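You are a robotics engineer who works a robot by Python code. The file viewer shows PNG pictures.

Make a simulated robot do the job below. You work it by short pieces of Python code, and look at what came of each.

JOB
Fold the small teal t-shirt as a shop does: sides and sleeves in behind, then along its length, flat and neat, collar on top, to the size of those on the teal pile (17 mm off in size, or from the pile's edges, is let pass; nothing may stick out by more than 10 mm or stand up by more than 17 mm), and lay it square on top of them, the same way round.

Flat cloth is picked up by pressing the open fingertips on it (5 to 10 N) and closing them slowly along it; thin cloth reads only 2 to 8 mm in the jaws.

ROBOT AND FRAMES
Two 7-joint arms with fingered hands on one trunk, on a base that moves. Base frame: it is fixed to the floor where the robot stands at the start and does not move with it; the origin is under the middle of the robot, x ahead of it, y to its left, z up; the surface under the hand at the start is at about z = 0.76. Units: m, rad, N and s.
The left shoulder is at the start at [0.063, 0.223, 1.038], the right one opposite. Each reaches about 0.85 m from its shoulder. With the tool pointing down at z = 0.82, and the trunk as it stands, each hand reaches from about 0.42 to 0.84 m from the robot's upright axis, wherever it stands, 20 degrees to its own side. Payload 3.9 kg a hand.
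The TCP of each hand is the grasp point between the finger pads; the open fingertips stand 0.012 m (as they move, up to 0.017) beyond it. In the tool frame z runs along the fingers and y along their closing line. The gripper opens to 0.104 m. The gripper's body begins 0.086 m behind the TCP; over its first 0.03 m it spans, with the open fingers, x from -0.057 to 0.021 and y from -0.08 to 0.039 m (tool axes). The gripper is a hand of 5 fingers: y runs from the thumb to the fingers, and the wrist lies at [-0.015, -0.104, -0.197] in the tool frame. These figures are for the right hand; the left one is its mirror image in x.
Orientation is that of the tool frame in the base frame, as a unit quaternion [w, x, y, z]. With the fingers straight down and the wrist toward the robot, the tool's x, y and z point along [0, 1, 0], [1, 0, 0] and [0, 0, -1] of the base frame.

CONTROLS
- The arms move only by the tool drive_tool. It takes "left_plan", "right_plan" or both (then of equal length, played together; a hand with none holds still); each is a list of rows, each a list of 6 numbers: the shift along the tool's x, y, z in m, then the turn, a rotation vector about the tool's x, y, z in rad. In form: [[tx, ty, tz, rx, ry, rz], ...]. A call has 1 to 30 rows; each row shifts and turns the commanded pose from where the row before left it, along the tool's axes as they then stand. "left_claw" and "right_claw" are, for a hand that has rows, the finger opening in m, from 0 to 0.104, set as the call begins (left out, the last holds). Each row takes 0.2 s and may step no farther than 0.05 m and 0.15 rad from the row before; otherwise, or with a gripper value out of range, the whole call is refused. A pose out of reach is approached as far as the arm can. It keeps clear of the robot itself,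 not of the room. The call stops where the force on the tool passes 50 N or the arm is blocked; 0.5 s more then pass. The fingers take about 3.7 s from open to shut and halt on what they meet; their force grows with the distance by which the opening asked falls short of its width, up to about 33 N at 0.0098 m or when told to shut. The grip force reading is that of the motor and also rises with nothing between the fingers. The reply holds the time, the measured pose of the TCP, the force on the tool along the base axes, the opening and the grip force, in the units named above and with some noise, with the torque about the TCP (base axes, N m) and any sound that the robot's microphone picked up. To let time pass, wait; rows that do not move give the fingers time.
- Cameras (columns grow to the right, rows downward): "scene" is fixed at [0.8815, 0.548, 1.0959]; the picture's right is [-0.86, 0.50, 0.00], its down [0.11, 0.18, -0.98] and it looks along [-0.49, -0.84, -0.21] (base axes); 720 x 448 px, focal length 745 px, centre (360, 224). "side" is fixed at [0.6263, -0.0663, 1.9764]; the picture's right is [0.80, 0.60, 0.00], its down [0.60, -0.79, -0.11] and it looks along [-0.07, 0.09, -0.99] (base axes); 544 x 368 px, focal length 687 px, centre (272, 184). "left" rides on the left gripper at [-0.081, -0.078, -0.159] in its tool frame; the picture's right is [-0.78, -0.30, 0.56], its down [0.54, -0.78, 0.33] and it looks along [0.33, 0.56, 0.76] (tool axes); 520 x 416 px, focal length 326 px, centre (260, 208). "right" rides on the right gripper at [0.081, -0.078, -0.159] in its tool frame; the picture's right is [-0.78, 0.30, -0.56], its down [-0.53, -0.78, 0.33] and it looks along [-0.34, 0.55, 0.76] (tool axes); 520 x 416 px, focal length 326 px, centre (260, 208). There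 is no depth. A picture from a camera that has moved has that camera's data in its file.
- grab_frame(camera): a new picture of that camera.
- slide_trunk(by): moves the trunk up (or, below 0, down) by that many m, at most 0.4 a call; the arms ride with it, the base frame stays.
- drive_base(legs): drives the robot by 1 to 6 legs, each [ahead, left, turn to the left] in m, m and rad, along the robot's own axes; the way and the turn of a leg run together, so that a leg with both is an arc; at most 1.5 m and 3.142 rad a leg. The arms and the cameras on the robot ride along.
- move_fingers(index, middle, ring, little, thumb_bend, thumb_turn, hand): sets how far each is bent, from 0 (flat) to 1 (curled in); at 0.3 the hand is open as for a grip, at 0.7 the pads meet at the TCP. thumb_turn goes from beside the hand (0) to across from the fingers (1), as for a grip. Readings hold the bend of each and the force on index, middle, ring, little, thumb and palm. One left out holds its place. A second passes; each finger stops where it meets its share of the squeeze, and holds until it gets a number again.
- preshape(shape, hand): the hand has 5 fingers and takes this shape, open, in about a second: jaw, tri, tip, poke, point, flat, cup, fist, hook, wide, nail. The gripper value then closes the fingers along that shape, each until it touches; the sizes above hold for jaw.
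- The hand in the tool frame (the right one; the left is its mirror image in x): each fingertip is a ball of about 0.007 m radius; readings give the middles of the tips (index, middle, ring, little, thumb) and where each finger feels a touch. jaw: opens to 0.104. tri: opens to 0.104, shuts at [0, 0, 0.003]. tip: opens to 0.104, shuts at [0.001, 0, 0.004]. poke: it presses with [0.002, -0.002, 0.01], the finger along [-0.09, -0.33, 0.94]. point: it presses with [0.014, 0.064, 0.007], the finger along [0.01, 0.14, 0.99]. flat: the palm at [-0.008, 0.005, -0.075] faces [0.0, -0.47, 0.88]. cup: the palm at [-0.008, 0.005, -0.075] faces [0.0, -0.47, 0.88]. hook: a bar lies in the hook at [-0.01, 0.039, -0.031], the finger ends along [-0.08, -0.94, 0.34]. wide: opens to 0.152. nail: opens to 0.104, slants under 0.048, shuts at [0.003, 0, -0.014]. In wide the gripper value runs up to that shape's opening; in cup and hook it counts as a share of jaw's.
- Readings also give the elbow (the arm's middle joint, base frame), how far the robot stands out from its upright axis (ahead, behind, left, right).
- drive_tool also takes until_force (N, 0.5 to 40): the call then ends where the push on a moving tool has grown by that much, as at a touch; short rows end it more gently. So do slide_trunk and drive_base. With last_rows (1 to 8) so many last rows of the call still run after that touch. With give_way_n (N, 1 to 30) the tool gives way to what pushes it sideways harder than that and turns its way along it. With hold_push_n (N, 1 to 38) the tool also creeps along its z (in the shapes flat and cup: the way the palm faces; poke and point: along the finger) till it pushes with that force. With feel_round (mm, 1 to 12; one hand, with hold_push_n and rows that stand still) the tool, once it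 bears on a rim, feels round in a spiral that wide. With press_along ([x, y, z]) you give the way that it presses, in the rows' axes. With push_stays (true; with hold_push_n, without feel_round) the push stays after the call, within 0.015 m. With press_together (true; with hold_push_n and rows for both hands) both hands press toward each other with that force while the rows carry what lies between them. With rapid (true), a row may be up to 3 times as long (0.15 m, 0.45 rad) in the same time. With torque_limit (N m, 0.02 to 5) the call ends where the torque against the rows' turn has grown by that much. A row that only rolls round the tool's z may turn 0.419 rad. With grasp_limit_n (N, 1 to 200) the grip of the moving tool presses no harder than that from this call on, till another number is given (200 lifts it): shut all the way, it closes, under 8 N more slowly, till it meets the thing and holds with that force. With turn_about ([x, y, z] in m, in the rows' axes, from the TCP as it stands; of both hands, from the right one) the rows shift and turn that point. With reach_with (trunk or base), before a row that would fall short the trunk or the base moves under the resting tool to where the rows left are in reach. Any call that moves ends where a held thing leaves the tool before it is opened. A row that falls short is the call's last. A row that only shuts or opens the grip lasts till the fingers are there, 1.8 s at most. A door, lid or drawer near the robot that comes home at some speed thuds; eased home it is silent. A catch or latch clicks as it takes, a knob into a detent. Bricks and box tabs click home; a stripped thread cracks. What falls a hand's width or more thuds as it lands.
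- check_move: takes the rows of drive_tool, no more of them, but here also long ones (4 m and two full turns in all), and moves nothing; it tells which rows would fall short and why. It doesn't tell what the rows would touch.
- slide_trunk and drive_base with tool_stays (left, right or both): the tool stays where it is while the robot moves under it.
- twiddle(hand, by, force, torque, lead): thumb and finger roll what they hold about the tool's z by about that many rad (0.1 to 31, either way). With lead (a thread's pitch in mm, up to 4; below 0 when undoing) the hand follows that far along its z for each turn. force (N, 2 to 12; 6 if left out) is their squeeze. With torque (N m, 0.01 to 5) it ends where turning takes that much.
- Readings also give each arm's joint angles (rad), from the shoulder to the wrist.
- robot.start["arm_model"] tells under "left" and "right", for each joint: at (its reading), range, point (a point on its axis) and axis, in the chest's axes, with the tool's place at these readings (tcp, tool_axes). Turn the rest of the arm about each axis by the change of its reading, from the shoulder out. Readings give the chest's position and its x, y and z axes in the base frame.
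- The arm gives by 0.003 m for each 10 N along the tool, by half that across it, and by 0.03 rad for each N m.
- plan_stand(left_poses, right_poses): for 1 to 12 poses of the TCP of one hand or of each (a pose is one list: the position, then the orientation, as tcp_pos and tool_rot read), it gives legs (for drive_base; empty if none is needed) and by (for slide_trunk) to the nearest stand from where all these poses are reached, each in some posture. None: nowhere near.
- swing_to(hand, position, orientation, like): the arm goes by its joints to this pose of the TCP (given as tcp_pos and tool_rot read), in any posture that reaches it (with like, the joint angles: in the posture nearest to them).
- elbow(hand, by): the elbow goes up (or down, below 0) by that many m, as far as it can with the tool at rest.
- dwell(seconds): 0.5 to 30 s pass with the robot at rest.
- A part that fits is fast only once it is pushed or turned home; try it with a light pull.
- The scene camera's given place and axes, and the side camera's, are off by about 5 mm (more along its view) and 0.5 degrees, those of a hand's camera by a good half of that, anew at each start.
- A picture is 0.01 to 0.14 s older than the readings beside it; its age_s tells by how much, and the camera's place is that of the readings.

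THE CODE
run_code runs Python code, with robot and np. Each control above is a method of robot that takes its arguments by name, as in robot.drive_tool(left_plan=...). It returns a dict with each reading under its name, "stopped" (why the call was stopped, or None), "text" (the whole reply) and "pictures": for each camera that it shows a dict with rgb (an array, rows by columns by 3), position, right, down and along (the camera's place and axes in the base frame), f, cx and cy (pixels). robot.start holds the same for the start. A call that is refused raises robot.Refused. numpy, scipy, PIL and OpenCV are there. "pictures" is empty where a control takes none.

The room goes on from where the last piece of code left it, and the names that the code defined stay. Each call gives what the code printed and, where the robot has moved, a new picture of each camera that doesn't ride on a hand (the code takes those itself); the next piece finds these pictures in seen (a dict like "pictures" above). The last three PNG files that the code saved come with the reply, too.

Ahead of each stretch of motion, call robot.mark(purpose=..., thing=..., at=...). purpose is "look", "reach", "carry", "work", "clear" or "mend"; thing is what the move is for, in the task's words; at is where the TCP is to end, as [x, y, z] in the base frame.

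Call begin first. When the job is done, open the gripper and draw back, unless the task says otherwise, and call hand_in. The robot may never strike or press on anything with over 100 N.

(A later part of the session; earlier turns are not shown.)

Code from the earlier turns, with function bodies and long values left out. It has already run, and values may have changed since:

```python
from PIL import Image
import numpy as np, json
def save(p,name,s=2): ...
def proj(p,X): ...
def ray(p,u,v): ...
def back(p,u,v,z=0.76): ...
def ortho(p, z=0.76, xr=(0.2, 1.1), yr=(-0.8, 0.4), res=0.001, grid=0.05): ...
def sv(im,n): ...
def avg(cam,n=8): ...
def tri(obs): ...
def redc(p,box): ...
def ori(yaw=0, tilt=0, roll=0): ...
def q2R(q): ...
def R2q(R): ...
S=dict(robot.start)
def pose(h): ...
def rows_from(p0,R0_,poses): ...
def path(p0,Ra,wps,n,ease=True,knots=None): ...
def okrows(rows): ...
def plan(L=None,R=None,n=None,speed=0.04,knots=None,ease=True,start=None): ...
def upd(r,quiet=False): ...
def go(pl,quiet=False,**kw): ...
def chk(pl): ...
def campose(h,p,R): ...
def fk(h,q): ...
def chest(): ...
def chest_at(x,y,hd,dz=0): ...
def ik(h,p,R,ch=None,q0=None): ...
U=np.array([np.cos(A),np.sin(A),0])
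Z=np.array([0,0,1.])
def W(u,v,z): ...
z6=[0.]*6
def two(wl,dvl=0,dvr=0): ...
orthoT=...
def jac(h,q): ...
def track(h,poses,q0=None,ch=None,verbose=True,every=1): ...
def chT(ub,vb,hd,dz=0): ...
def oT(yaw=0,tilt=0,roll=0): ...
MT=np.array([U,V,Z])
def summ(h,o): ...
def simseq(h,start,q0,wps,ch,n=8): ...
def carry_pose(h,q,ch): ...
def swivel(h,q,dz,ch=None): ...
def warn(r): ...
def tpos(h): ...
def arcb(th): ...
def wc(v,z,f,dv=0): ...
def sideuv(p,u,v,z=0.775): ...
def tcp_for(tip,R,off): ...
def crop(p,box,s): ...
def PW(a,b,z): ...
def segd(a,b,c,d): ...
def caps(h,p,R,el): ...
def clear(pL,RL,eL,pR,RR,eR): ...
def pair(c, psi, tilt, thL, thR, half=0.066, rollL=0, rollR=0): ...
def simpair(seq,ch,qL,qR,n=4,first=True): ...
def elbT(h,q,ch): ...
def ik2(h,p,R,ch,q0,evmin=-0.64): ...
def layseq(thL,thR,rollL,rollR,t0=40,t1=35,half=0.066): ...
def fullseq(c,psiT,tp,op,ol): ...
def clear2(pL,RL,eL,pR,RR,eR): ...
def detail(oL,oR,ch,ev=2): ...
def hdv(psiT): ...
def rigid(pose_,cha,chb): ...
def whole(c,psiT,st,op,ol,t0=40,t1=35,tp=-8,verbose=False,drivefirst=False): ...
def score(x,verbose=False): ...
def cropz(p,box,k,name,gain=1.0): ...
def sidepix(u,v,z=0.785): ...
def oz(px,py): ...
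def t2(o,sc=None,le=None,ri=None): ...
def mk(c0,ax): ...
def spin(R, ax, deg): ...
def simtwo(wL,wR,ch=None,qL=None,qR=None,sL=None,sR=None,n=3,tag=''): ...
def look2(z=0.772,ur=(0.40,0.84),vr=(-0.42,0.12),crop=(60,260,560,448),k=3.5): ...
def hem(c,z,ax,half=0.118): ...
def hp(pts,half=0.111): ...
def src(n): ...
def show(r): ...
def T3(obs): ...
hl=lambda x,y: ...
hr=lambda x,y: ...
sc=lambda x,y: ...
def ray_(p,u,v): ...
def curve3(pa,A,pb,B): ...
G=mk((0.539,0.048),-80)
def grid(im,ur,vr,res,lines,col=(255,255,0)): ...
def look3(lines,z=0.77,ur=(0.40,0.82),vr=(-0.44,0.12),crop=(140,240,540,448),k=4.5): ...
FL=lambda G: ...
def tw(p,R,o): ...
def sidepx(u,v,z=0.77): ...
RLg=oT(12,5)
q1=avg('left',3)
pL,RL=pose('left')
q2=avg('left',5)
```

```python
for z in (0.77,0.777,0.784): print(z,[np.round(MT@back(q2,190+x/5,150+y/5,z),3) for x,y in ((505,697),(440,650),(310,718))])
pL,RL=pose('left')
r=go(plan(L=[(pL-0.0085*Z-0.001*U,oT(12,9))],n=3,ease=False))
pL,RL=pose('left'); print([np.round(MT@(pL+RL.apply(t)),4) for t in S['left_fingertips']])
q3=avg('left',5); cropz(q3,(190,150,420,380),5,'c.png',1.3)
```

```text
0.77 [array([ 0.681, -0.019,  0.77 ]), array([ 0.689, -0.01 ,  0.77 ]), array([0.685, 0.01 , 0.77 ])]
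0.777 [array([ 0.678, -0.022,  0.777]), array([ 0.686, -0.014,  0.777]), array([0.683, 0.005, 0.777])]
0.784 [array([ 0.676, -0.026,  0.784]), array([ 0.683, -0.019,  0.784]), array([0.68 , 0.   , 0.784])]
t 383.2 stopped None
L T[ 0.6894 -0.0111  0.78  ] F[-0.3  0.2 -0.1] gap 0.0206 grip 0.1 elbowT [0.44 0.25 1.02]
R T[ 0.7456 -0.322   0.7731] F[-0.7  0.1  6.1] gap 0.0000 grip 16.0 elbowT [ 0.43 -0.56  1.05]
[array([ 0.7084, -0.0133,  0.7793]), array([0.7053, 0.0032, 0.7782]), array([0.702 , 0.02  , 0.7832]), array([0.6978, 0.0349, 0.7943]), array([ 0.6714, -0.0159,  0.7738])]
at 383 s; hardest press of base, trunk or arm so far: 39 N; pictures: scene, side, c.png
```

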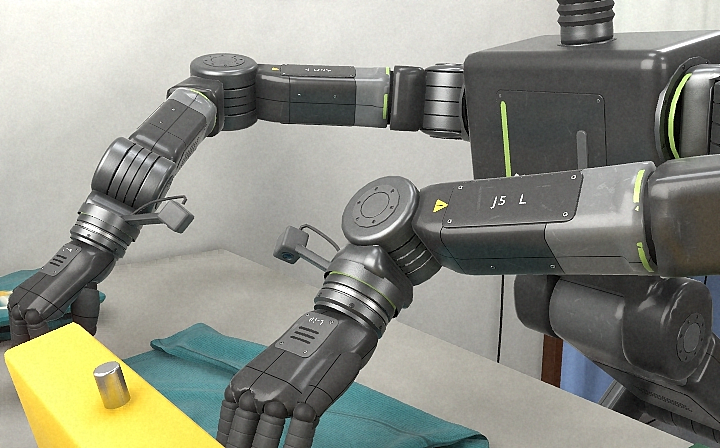

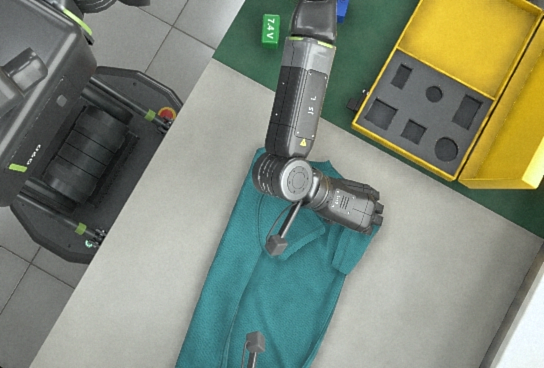

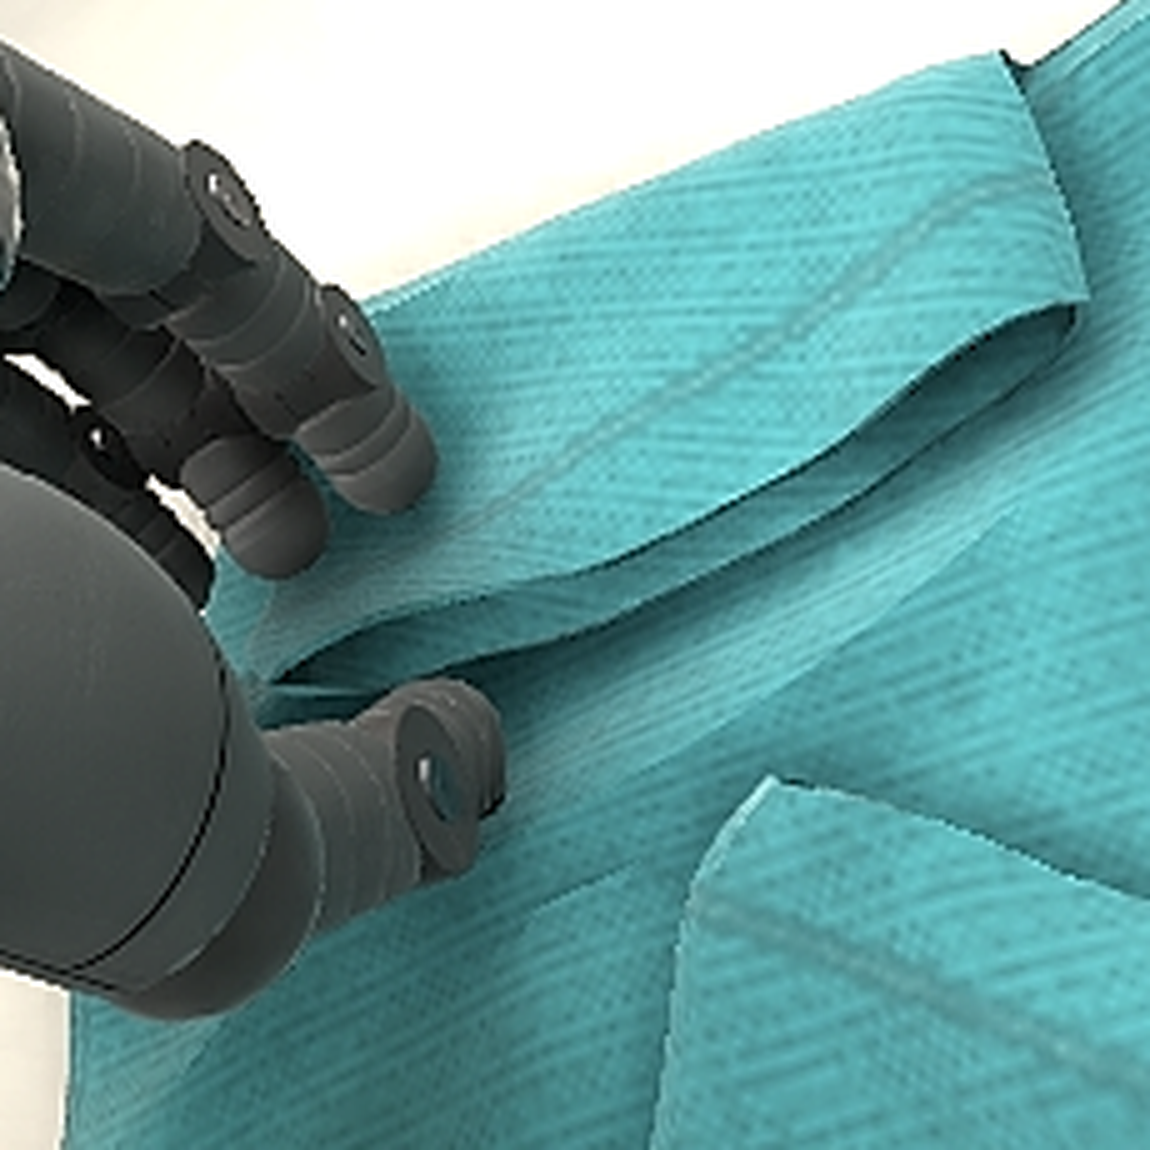

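```python
T3([(q2,190+310/5,150+718/5),(q3,190+272/5,150+683/5)])
pL,RL=pose('left')
r=go(plan(L=[(pL+0.006*hdv(12)-0.0003*Z,oT(12,9))],n=2,ease=False))
q4=avg('left',3)
r=go({'left_plan':[z6]*6},left_claw=0.0,grasp_limit_n=16)
pL,RL=pose('left'); print([np.round(MT@(pL+RL.apply(t)),4) for t in S['left_fingertips']])
q5=avg('left',4)
Image.fromarray(np.hstack([np.clip(q['rgb'][170:380,190:400]*1.3,0,255).astype(np.uint8) for q in (q4,q5)])).resize((1890,945),Image.LANCZOS).save('c.png')
```

```text
[6.800e-01 3.000e-04 7.839e-01] [array([ 0.3, -0.3]), array([-0.4,  0.2])]
t 384.1 stopped None
L T[ 0.6949 -0.0102  0.7801] F[ 0.3  0.3 -0.1] gap 0.0206 grip 0.0 elbowT [0.45 0.25 1.02]
R T[ 0.7456 -0.322   0.7731] F[-0.4 -0.1  6.2] gap 0.0000 grip 16.1 elbowT [ 0.43 -0.56  1.05]
t 386.7 stopped None
L T[ 0.6953 -0.0103  0.7802] F[-0.2  0.4  0.4] gap 0.0000 grip 16.0 elbowT [0.45 0.25 1.02]
R T[ 0.7456 -0.322   0.7731] F[-0.4  0.   6.2] gap 0.0000 grip 16.0 elbowT [ 0.43 -0.56  1.05]
[array([ 0.6979, -0.0206,  0.7766]), array([0.6946, 0.0025, 0.775 ]), array([0.6889, 0.0168, 0.7793]), array([0.6864, 0.0309, 0.7931]), array([ 0.6888, -0.0117,  0.7753])]
at 387 s; hardest press of base, trunk or arm so far: 39 N; pictures: scene, side, c.png
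```

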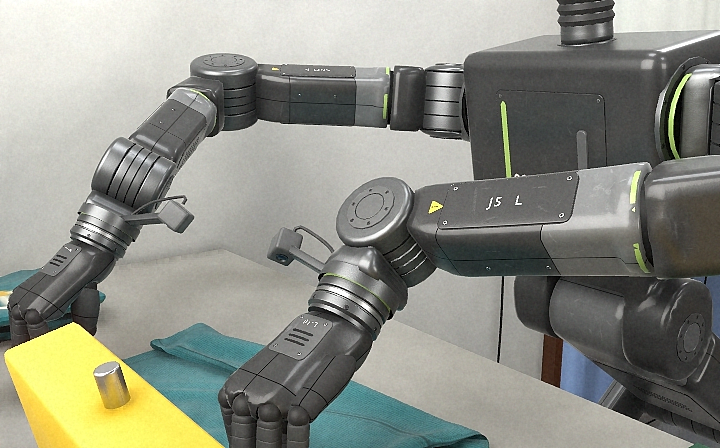

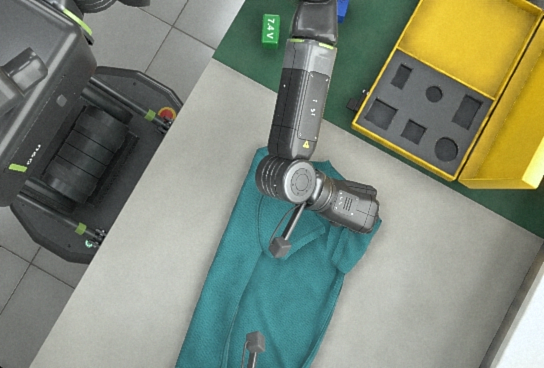

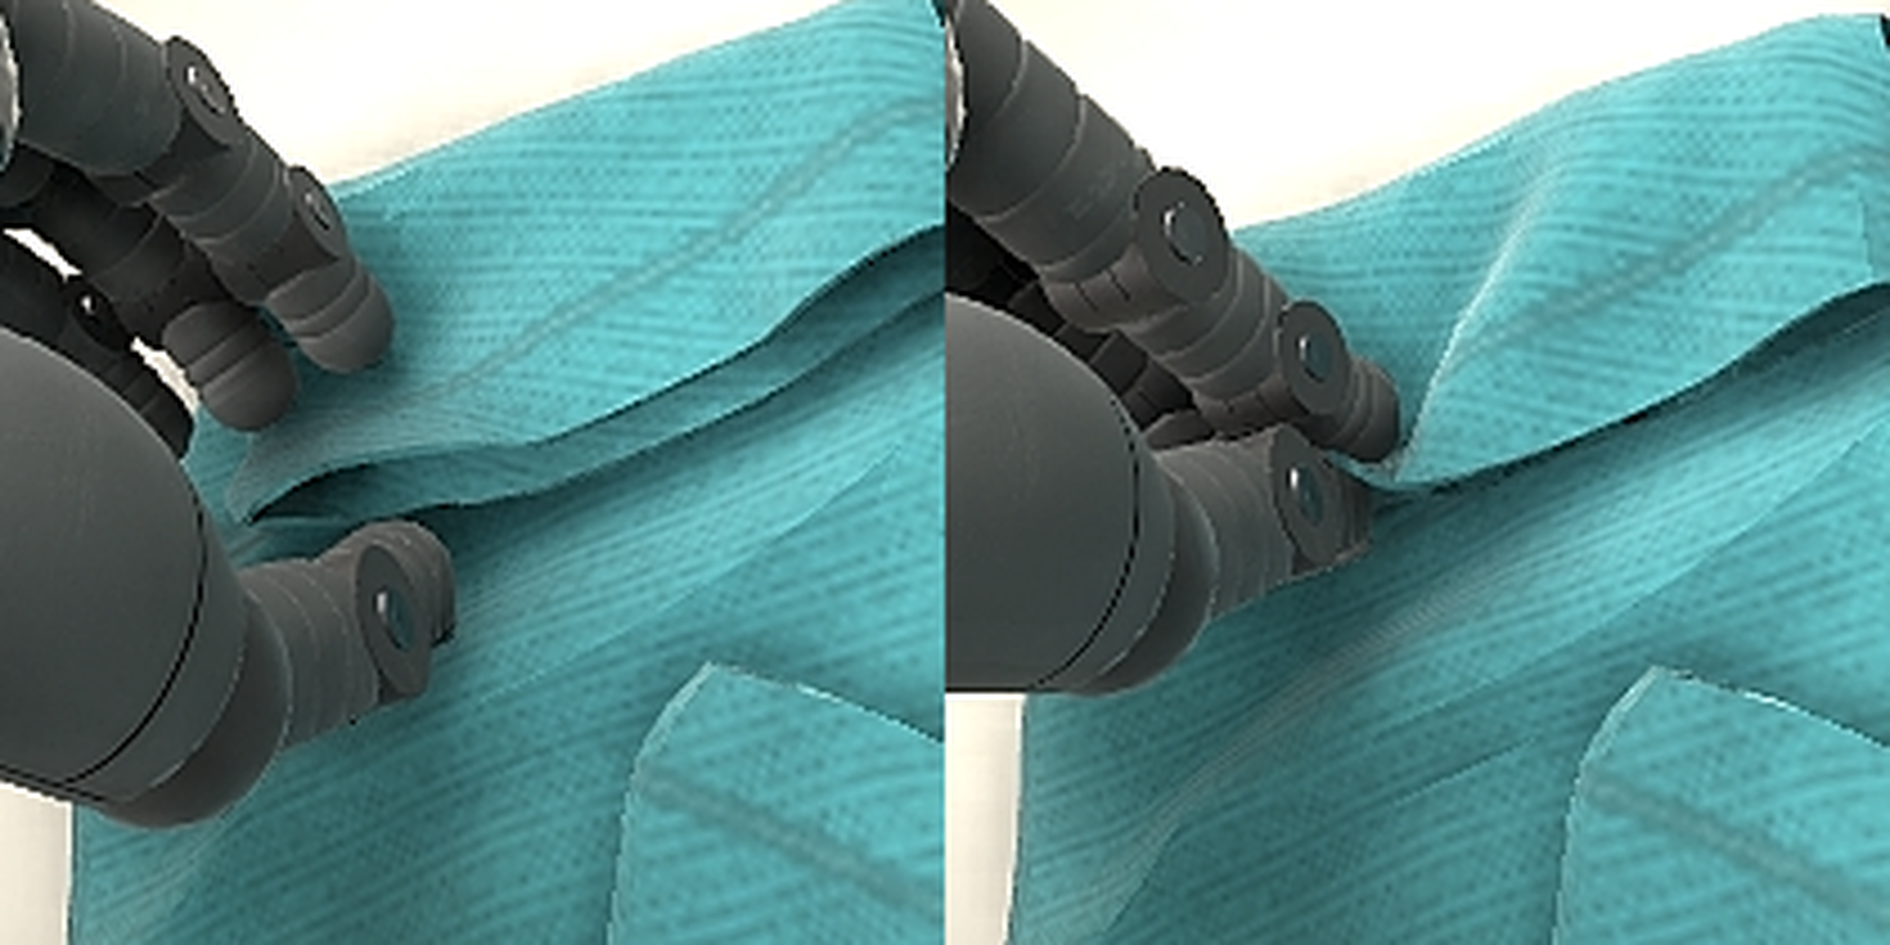

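```python
robot.mark(purpose='work',thing='teal t-shirt: fold the far side and sleeve in',at=list(map(float,W(0.52,-0.07,0.795))))
pL,RL=pose('left'); pR,RR=pose('right')
r=go(plan(L=[(pL+0.045*Z+0.003*U,oT(12,6))],R=[(pR+0.02*Z-0.003*U,RR)],n=6))
Q=look3(FL(G),crop=(60,240,460,448))
```

```text
t 388.6 stopped None
L T[ 0.6986 -0.0105  0.8246] F[-0.4  0.6  0. ] gap 0.0000 grip 15.7 elbowT [0.45 0.25 1.04]
R T[ 0.7426 -0.3225  0.7897] F[0.4 0.1 0.7] gap 0.0000 grip 16.3 elbowT [ 0.43 -0.56  1.06]
at 389 s; hardest press of base, trunk or arm so far: 39 N; pictures: scene, side, a.png, h.png, o1.png
```

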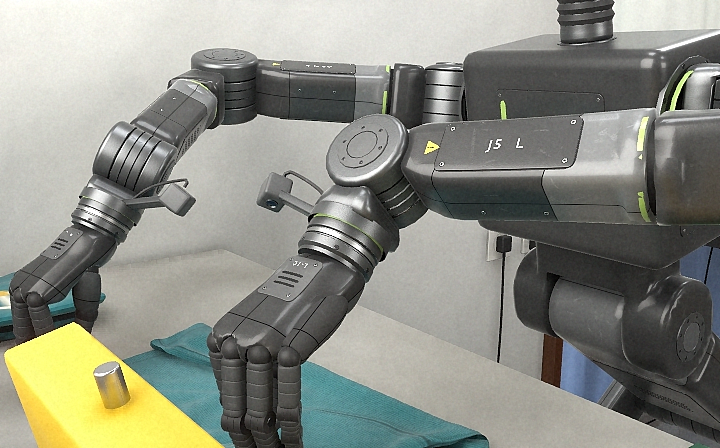

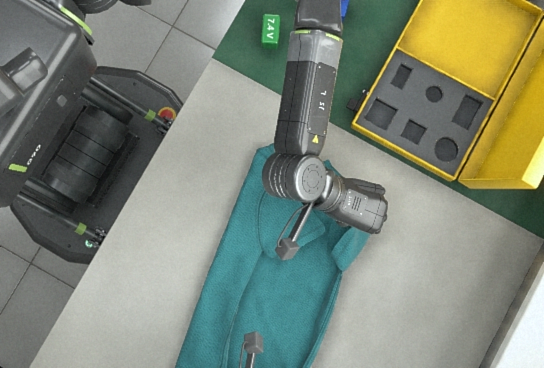

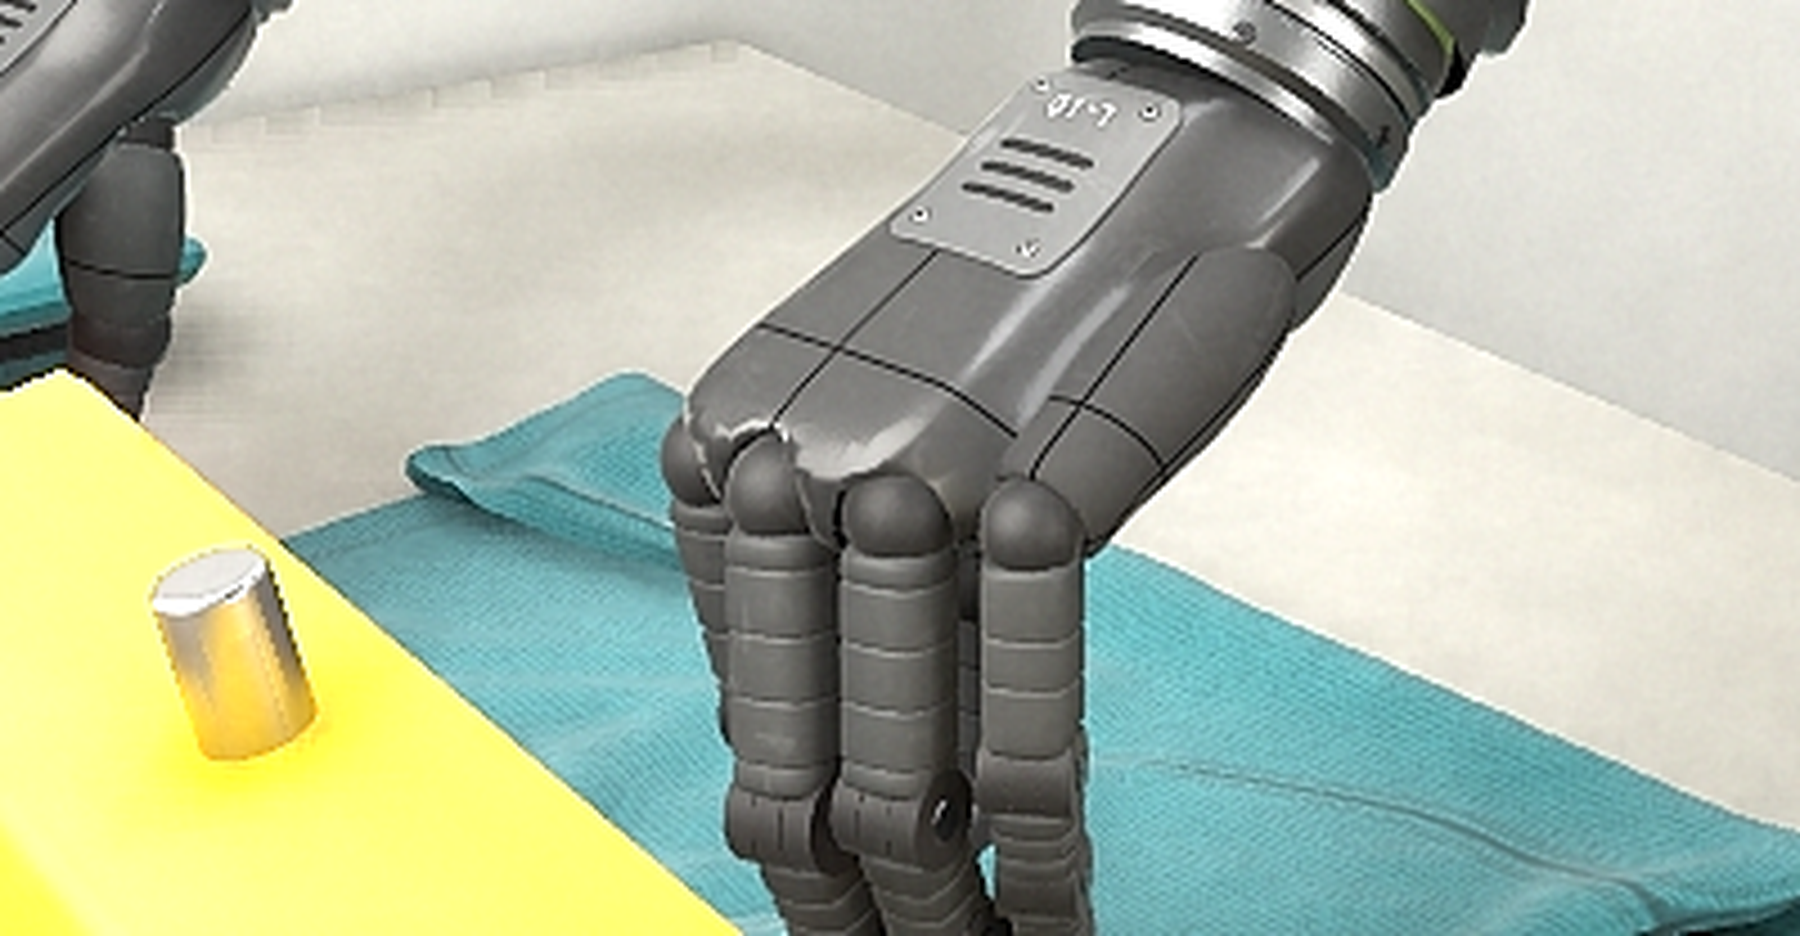

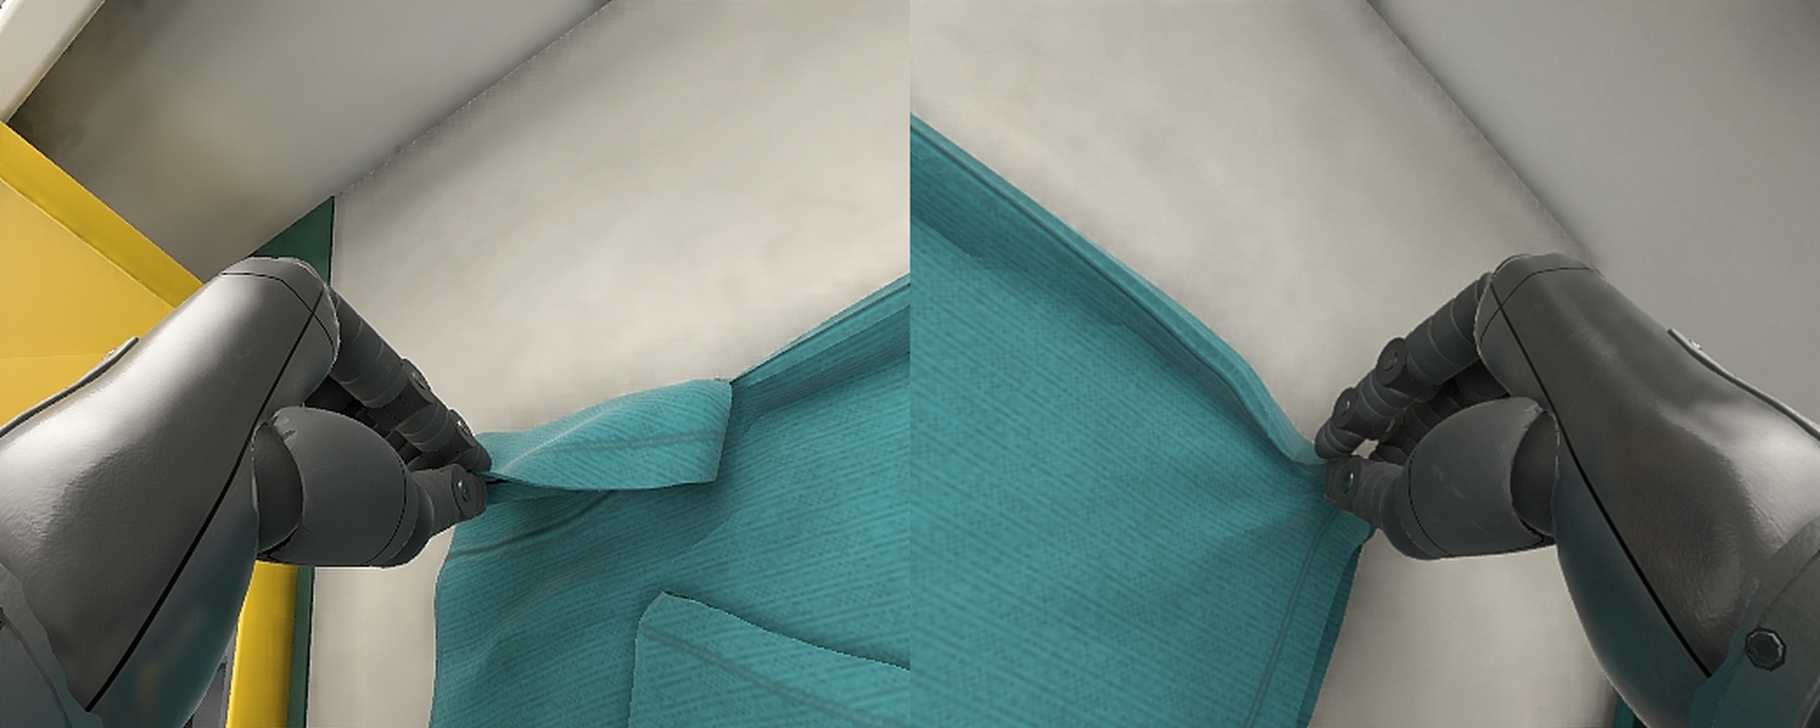

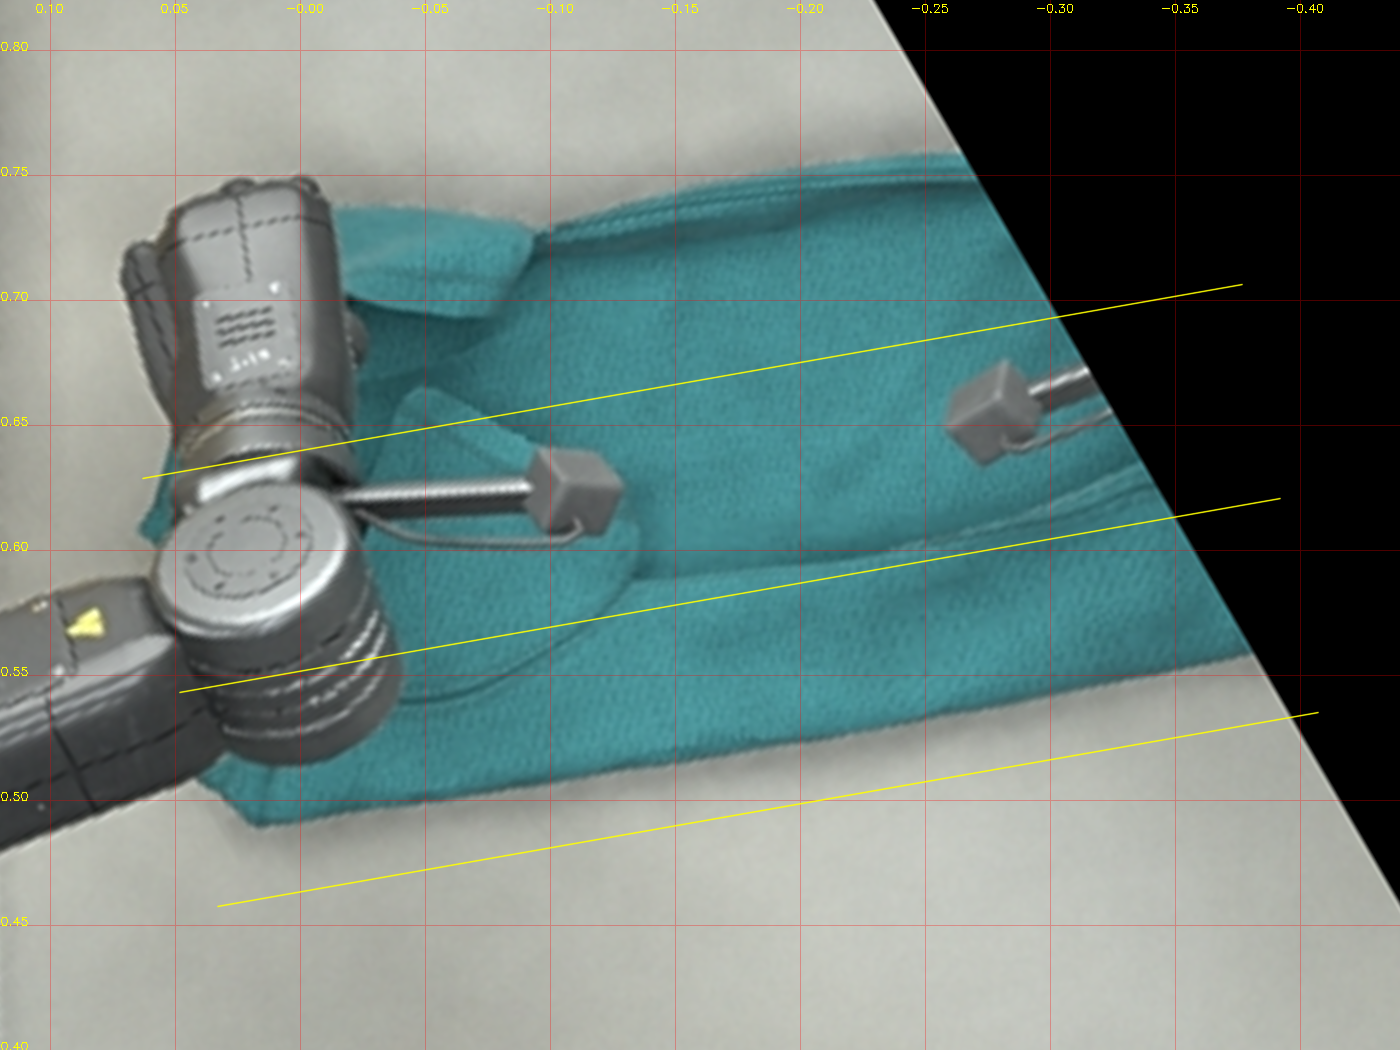

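```python
G2=mk((0.565,0.061),-80.3)
wL=[(G2(0.112,0.112,0.872),oT(10,0)),(G2(0.118,0.098,0.888),oT(8,0)),(G2(0.118,0.05,0.858),oT(6,10)),(G2(0.118,0.008,0.825),oT(4,20))]
wR=[(G2(0.409,0.106,0.802),oT(12,0)),(G2(0.409,0.096,0.808),oT(12,4)),(G2(0.409,0.078,0.805),oT(11,14)),(G2(0.409,0.062,0.799),oT(10,24))]
_=simtwo(wL+[(G2(0.118,-0.035,0.797),oT(2,32))],wR+[(G2(0.409,0.044,0.788),oT(10,36))])
pl=plan(L=wL[:2],R=wR[:2],speed=0.016,knots=[0,0.65,1]); r=chk(pl)
if 'every row' in r['text']:
    r=go(pl)
    Q=look3(FL(G2),crop=(60,240,460,448))
```

```text
cl 0.097 cam cam at 8 
     l err 0.000 minmargin j6 0.12 q4min 1.73 elb zmin 0.992 (u 0.46) v[0.22,0.25] [ 1.6  0.5 -2.   2.4  0.  -1.9  2. ] 
     r err 0.000 minmargin j4 0.43 q4min 1.54 elb zmin 0.982 (u 0.34) v[-0.63,-0.56] [ 1.5  1.  -1.8  2.1 -0.2 -0.9  1.7]
every row is in reach
left fingertips at the last pose, as now bent (base frame): [[0.684, 0.042, 0.884], [0.68, 0.059, 0.882], [0.673, 0.072, 0.887], [0.672, 0.086, 0.901], [0.675, 0.046, 0.885]]
right fingertips at the last pose, as now bent (base frame): [[0.765, -0.225, 0.805], [0.77, -0.244, 0.803], [0.772, -0.261, 0.808], [0.777, -0.275, 0.82], [0.758, -0.236, 0.805]]
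t 390.4 stopped None
L T[ 0.6813 -0.0388  0.888 ] F[-0.1  0.7 -0.2] gap 0.0000 grip 16.4 elbowT [0.45 0.24 1.08]
R T[ 0.7291 -0.3258  0.8081] F[0.6 0.2 0.9] gap 0.0000 grip 16.5 elbowT [ 0.41 -0.58  1.06]
at 390 s; hardest press of base, trunk or arm so far: 39 N; pictures: scene, side, a.png, h.png, o1.png
```

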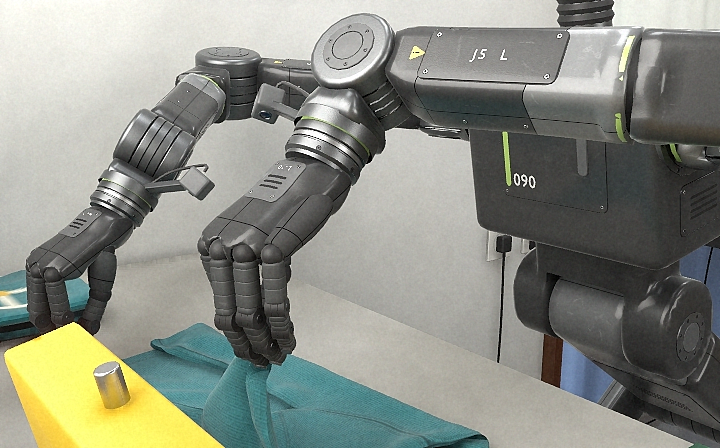

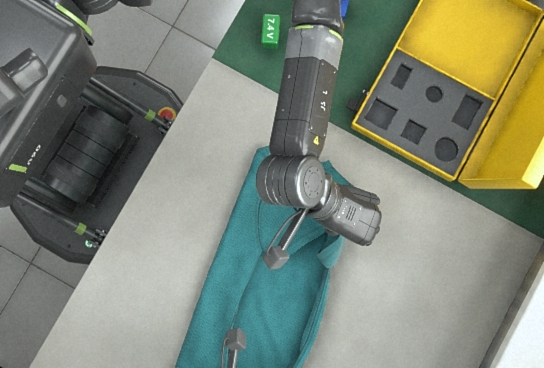

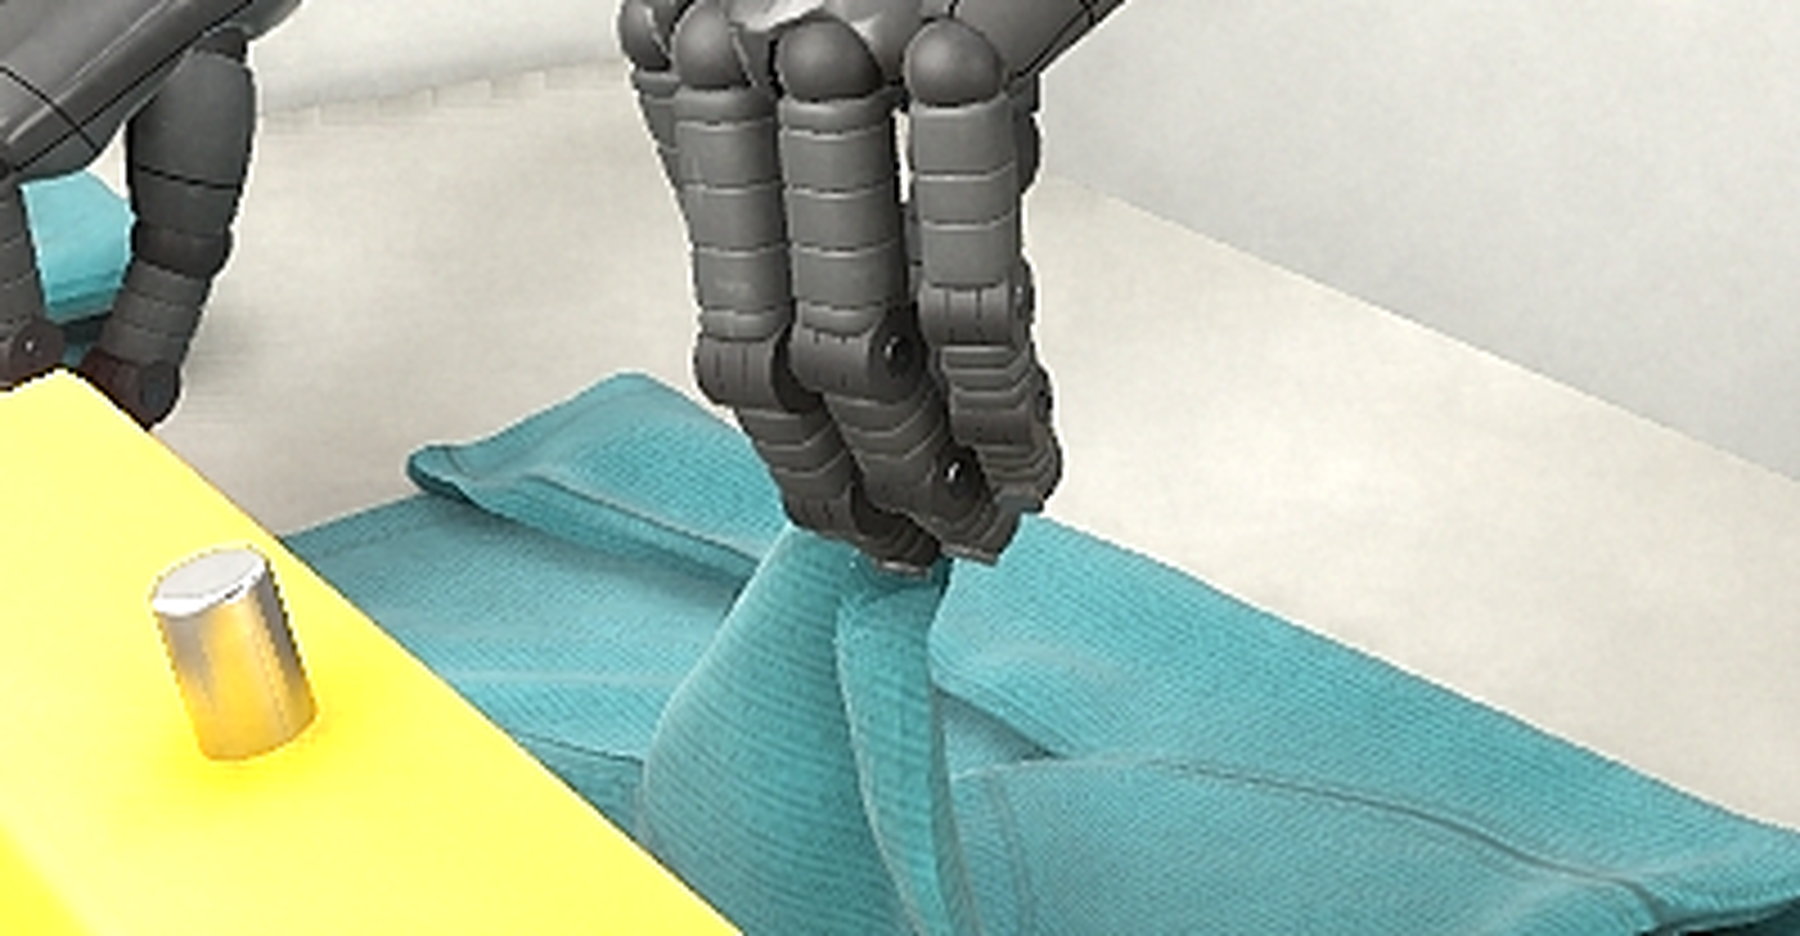

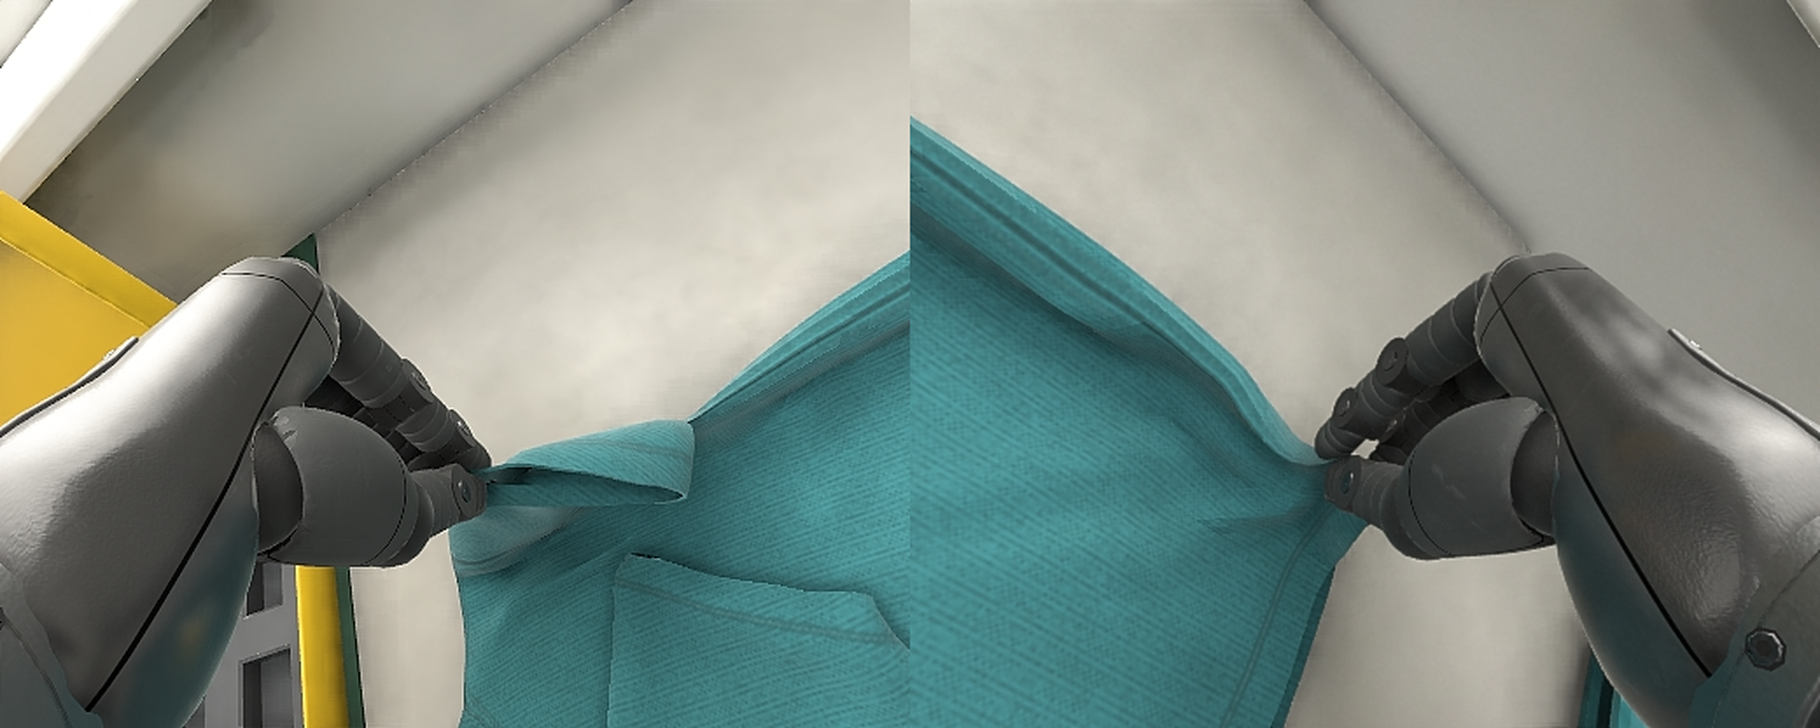

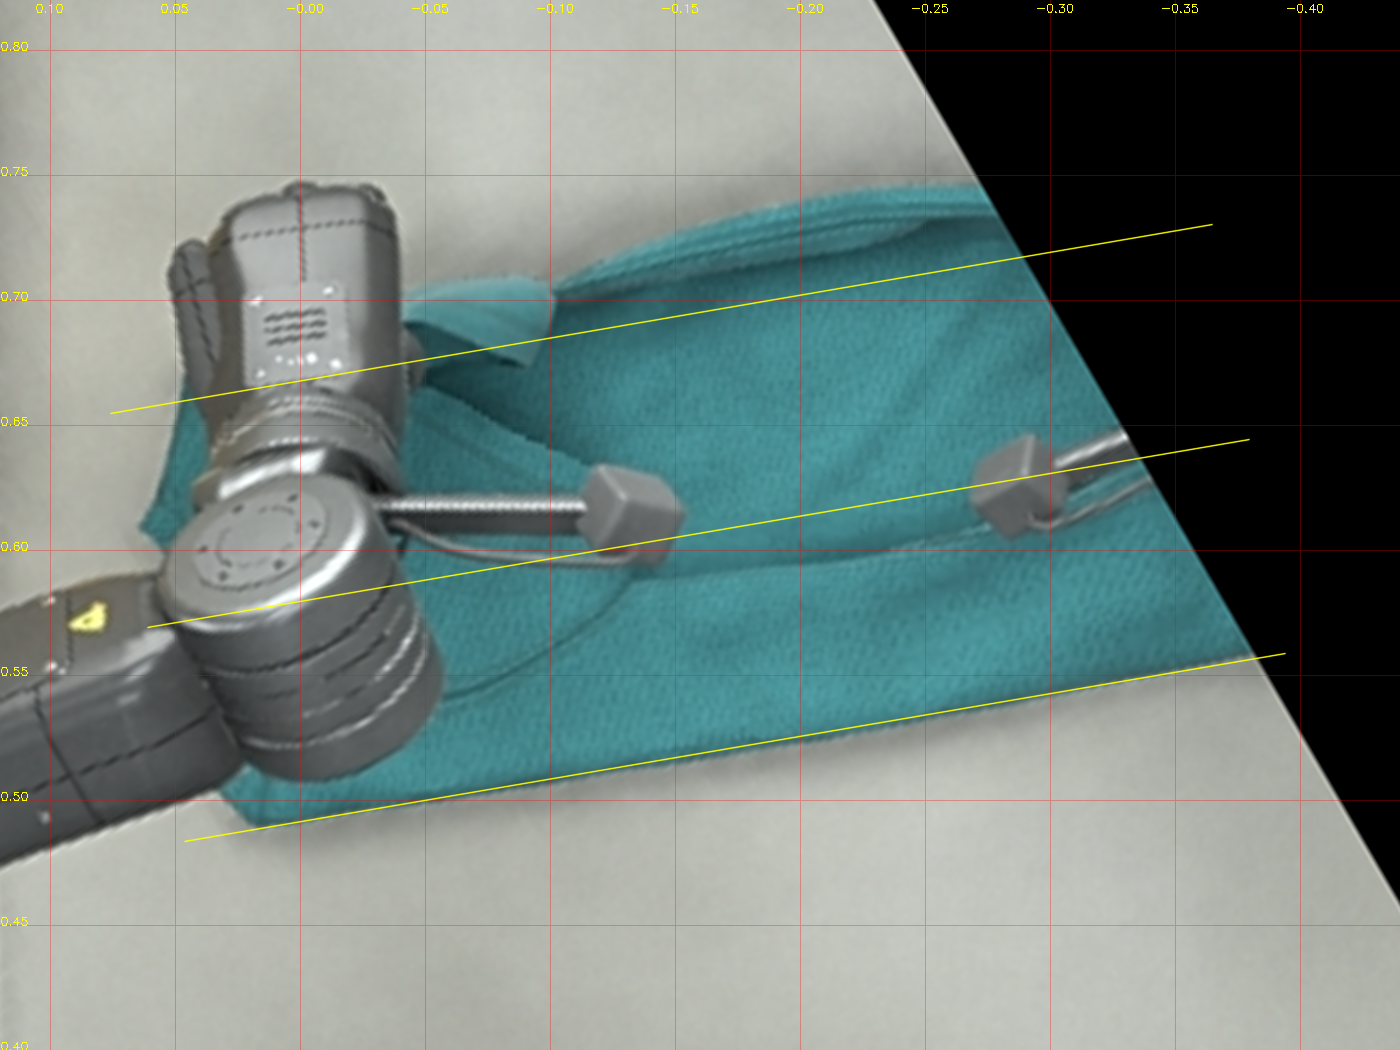

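```python
pl=plan(L=wL[2:],R=wR[2:],speed=0.016,knots=[0,0.5,1]); r=chk(pl)
if 'every row' in r['text']:
    r=go(pl)
    Q=look3(FL(G2),crop=(60,240,460,448))
```

```text
every row is in reach
left fingertips at the last pose, as now bent (base frame): [[0.599, 0.018, 0.822], [0.596, 0.034, 0.82], [0.589, 0.047, 0.824], [0.584, 0.06, 0.838], [0.59, 0.021, 0.82]]
right fingertips at the last pose, as now bent (base frame): [[0.733, -0.235, 0.797], [0.738, -0.254, 0.796], [0.738, -0.271, 0.799], [0.738, -0.287, 0.81], [0.726, -0.245, 0.794]]
t 392.7 stopped None
L T[ 0.5922 -0.054   0.8256] F[-0.1  0.3  0.1] gap 0.0000 grip 16.8 elbowT [0.45 0.25 1.03]
R T[ 0.6946 -0.332   0.7994] F[0.5 0.8 1.2] gap 0.0000 grip 16.8 elbowT [ 0.36 -0.62  1.02]
at 393 s; hardest press of base, trunk or arm so far: 39 N; pictures: scene, side, a.png, h.png, o1.png
```

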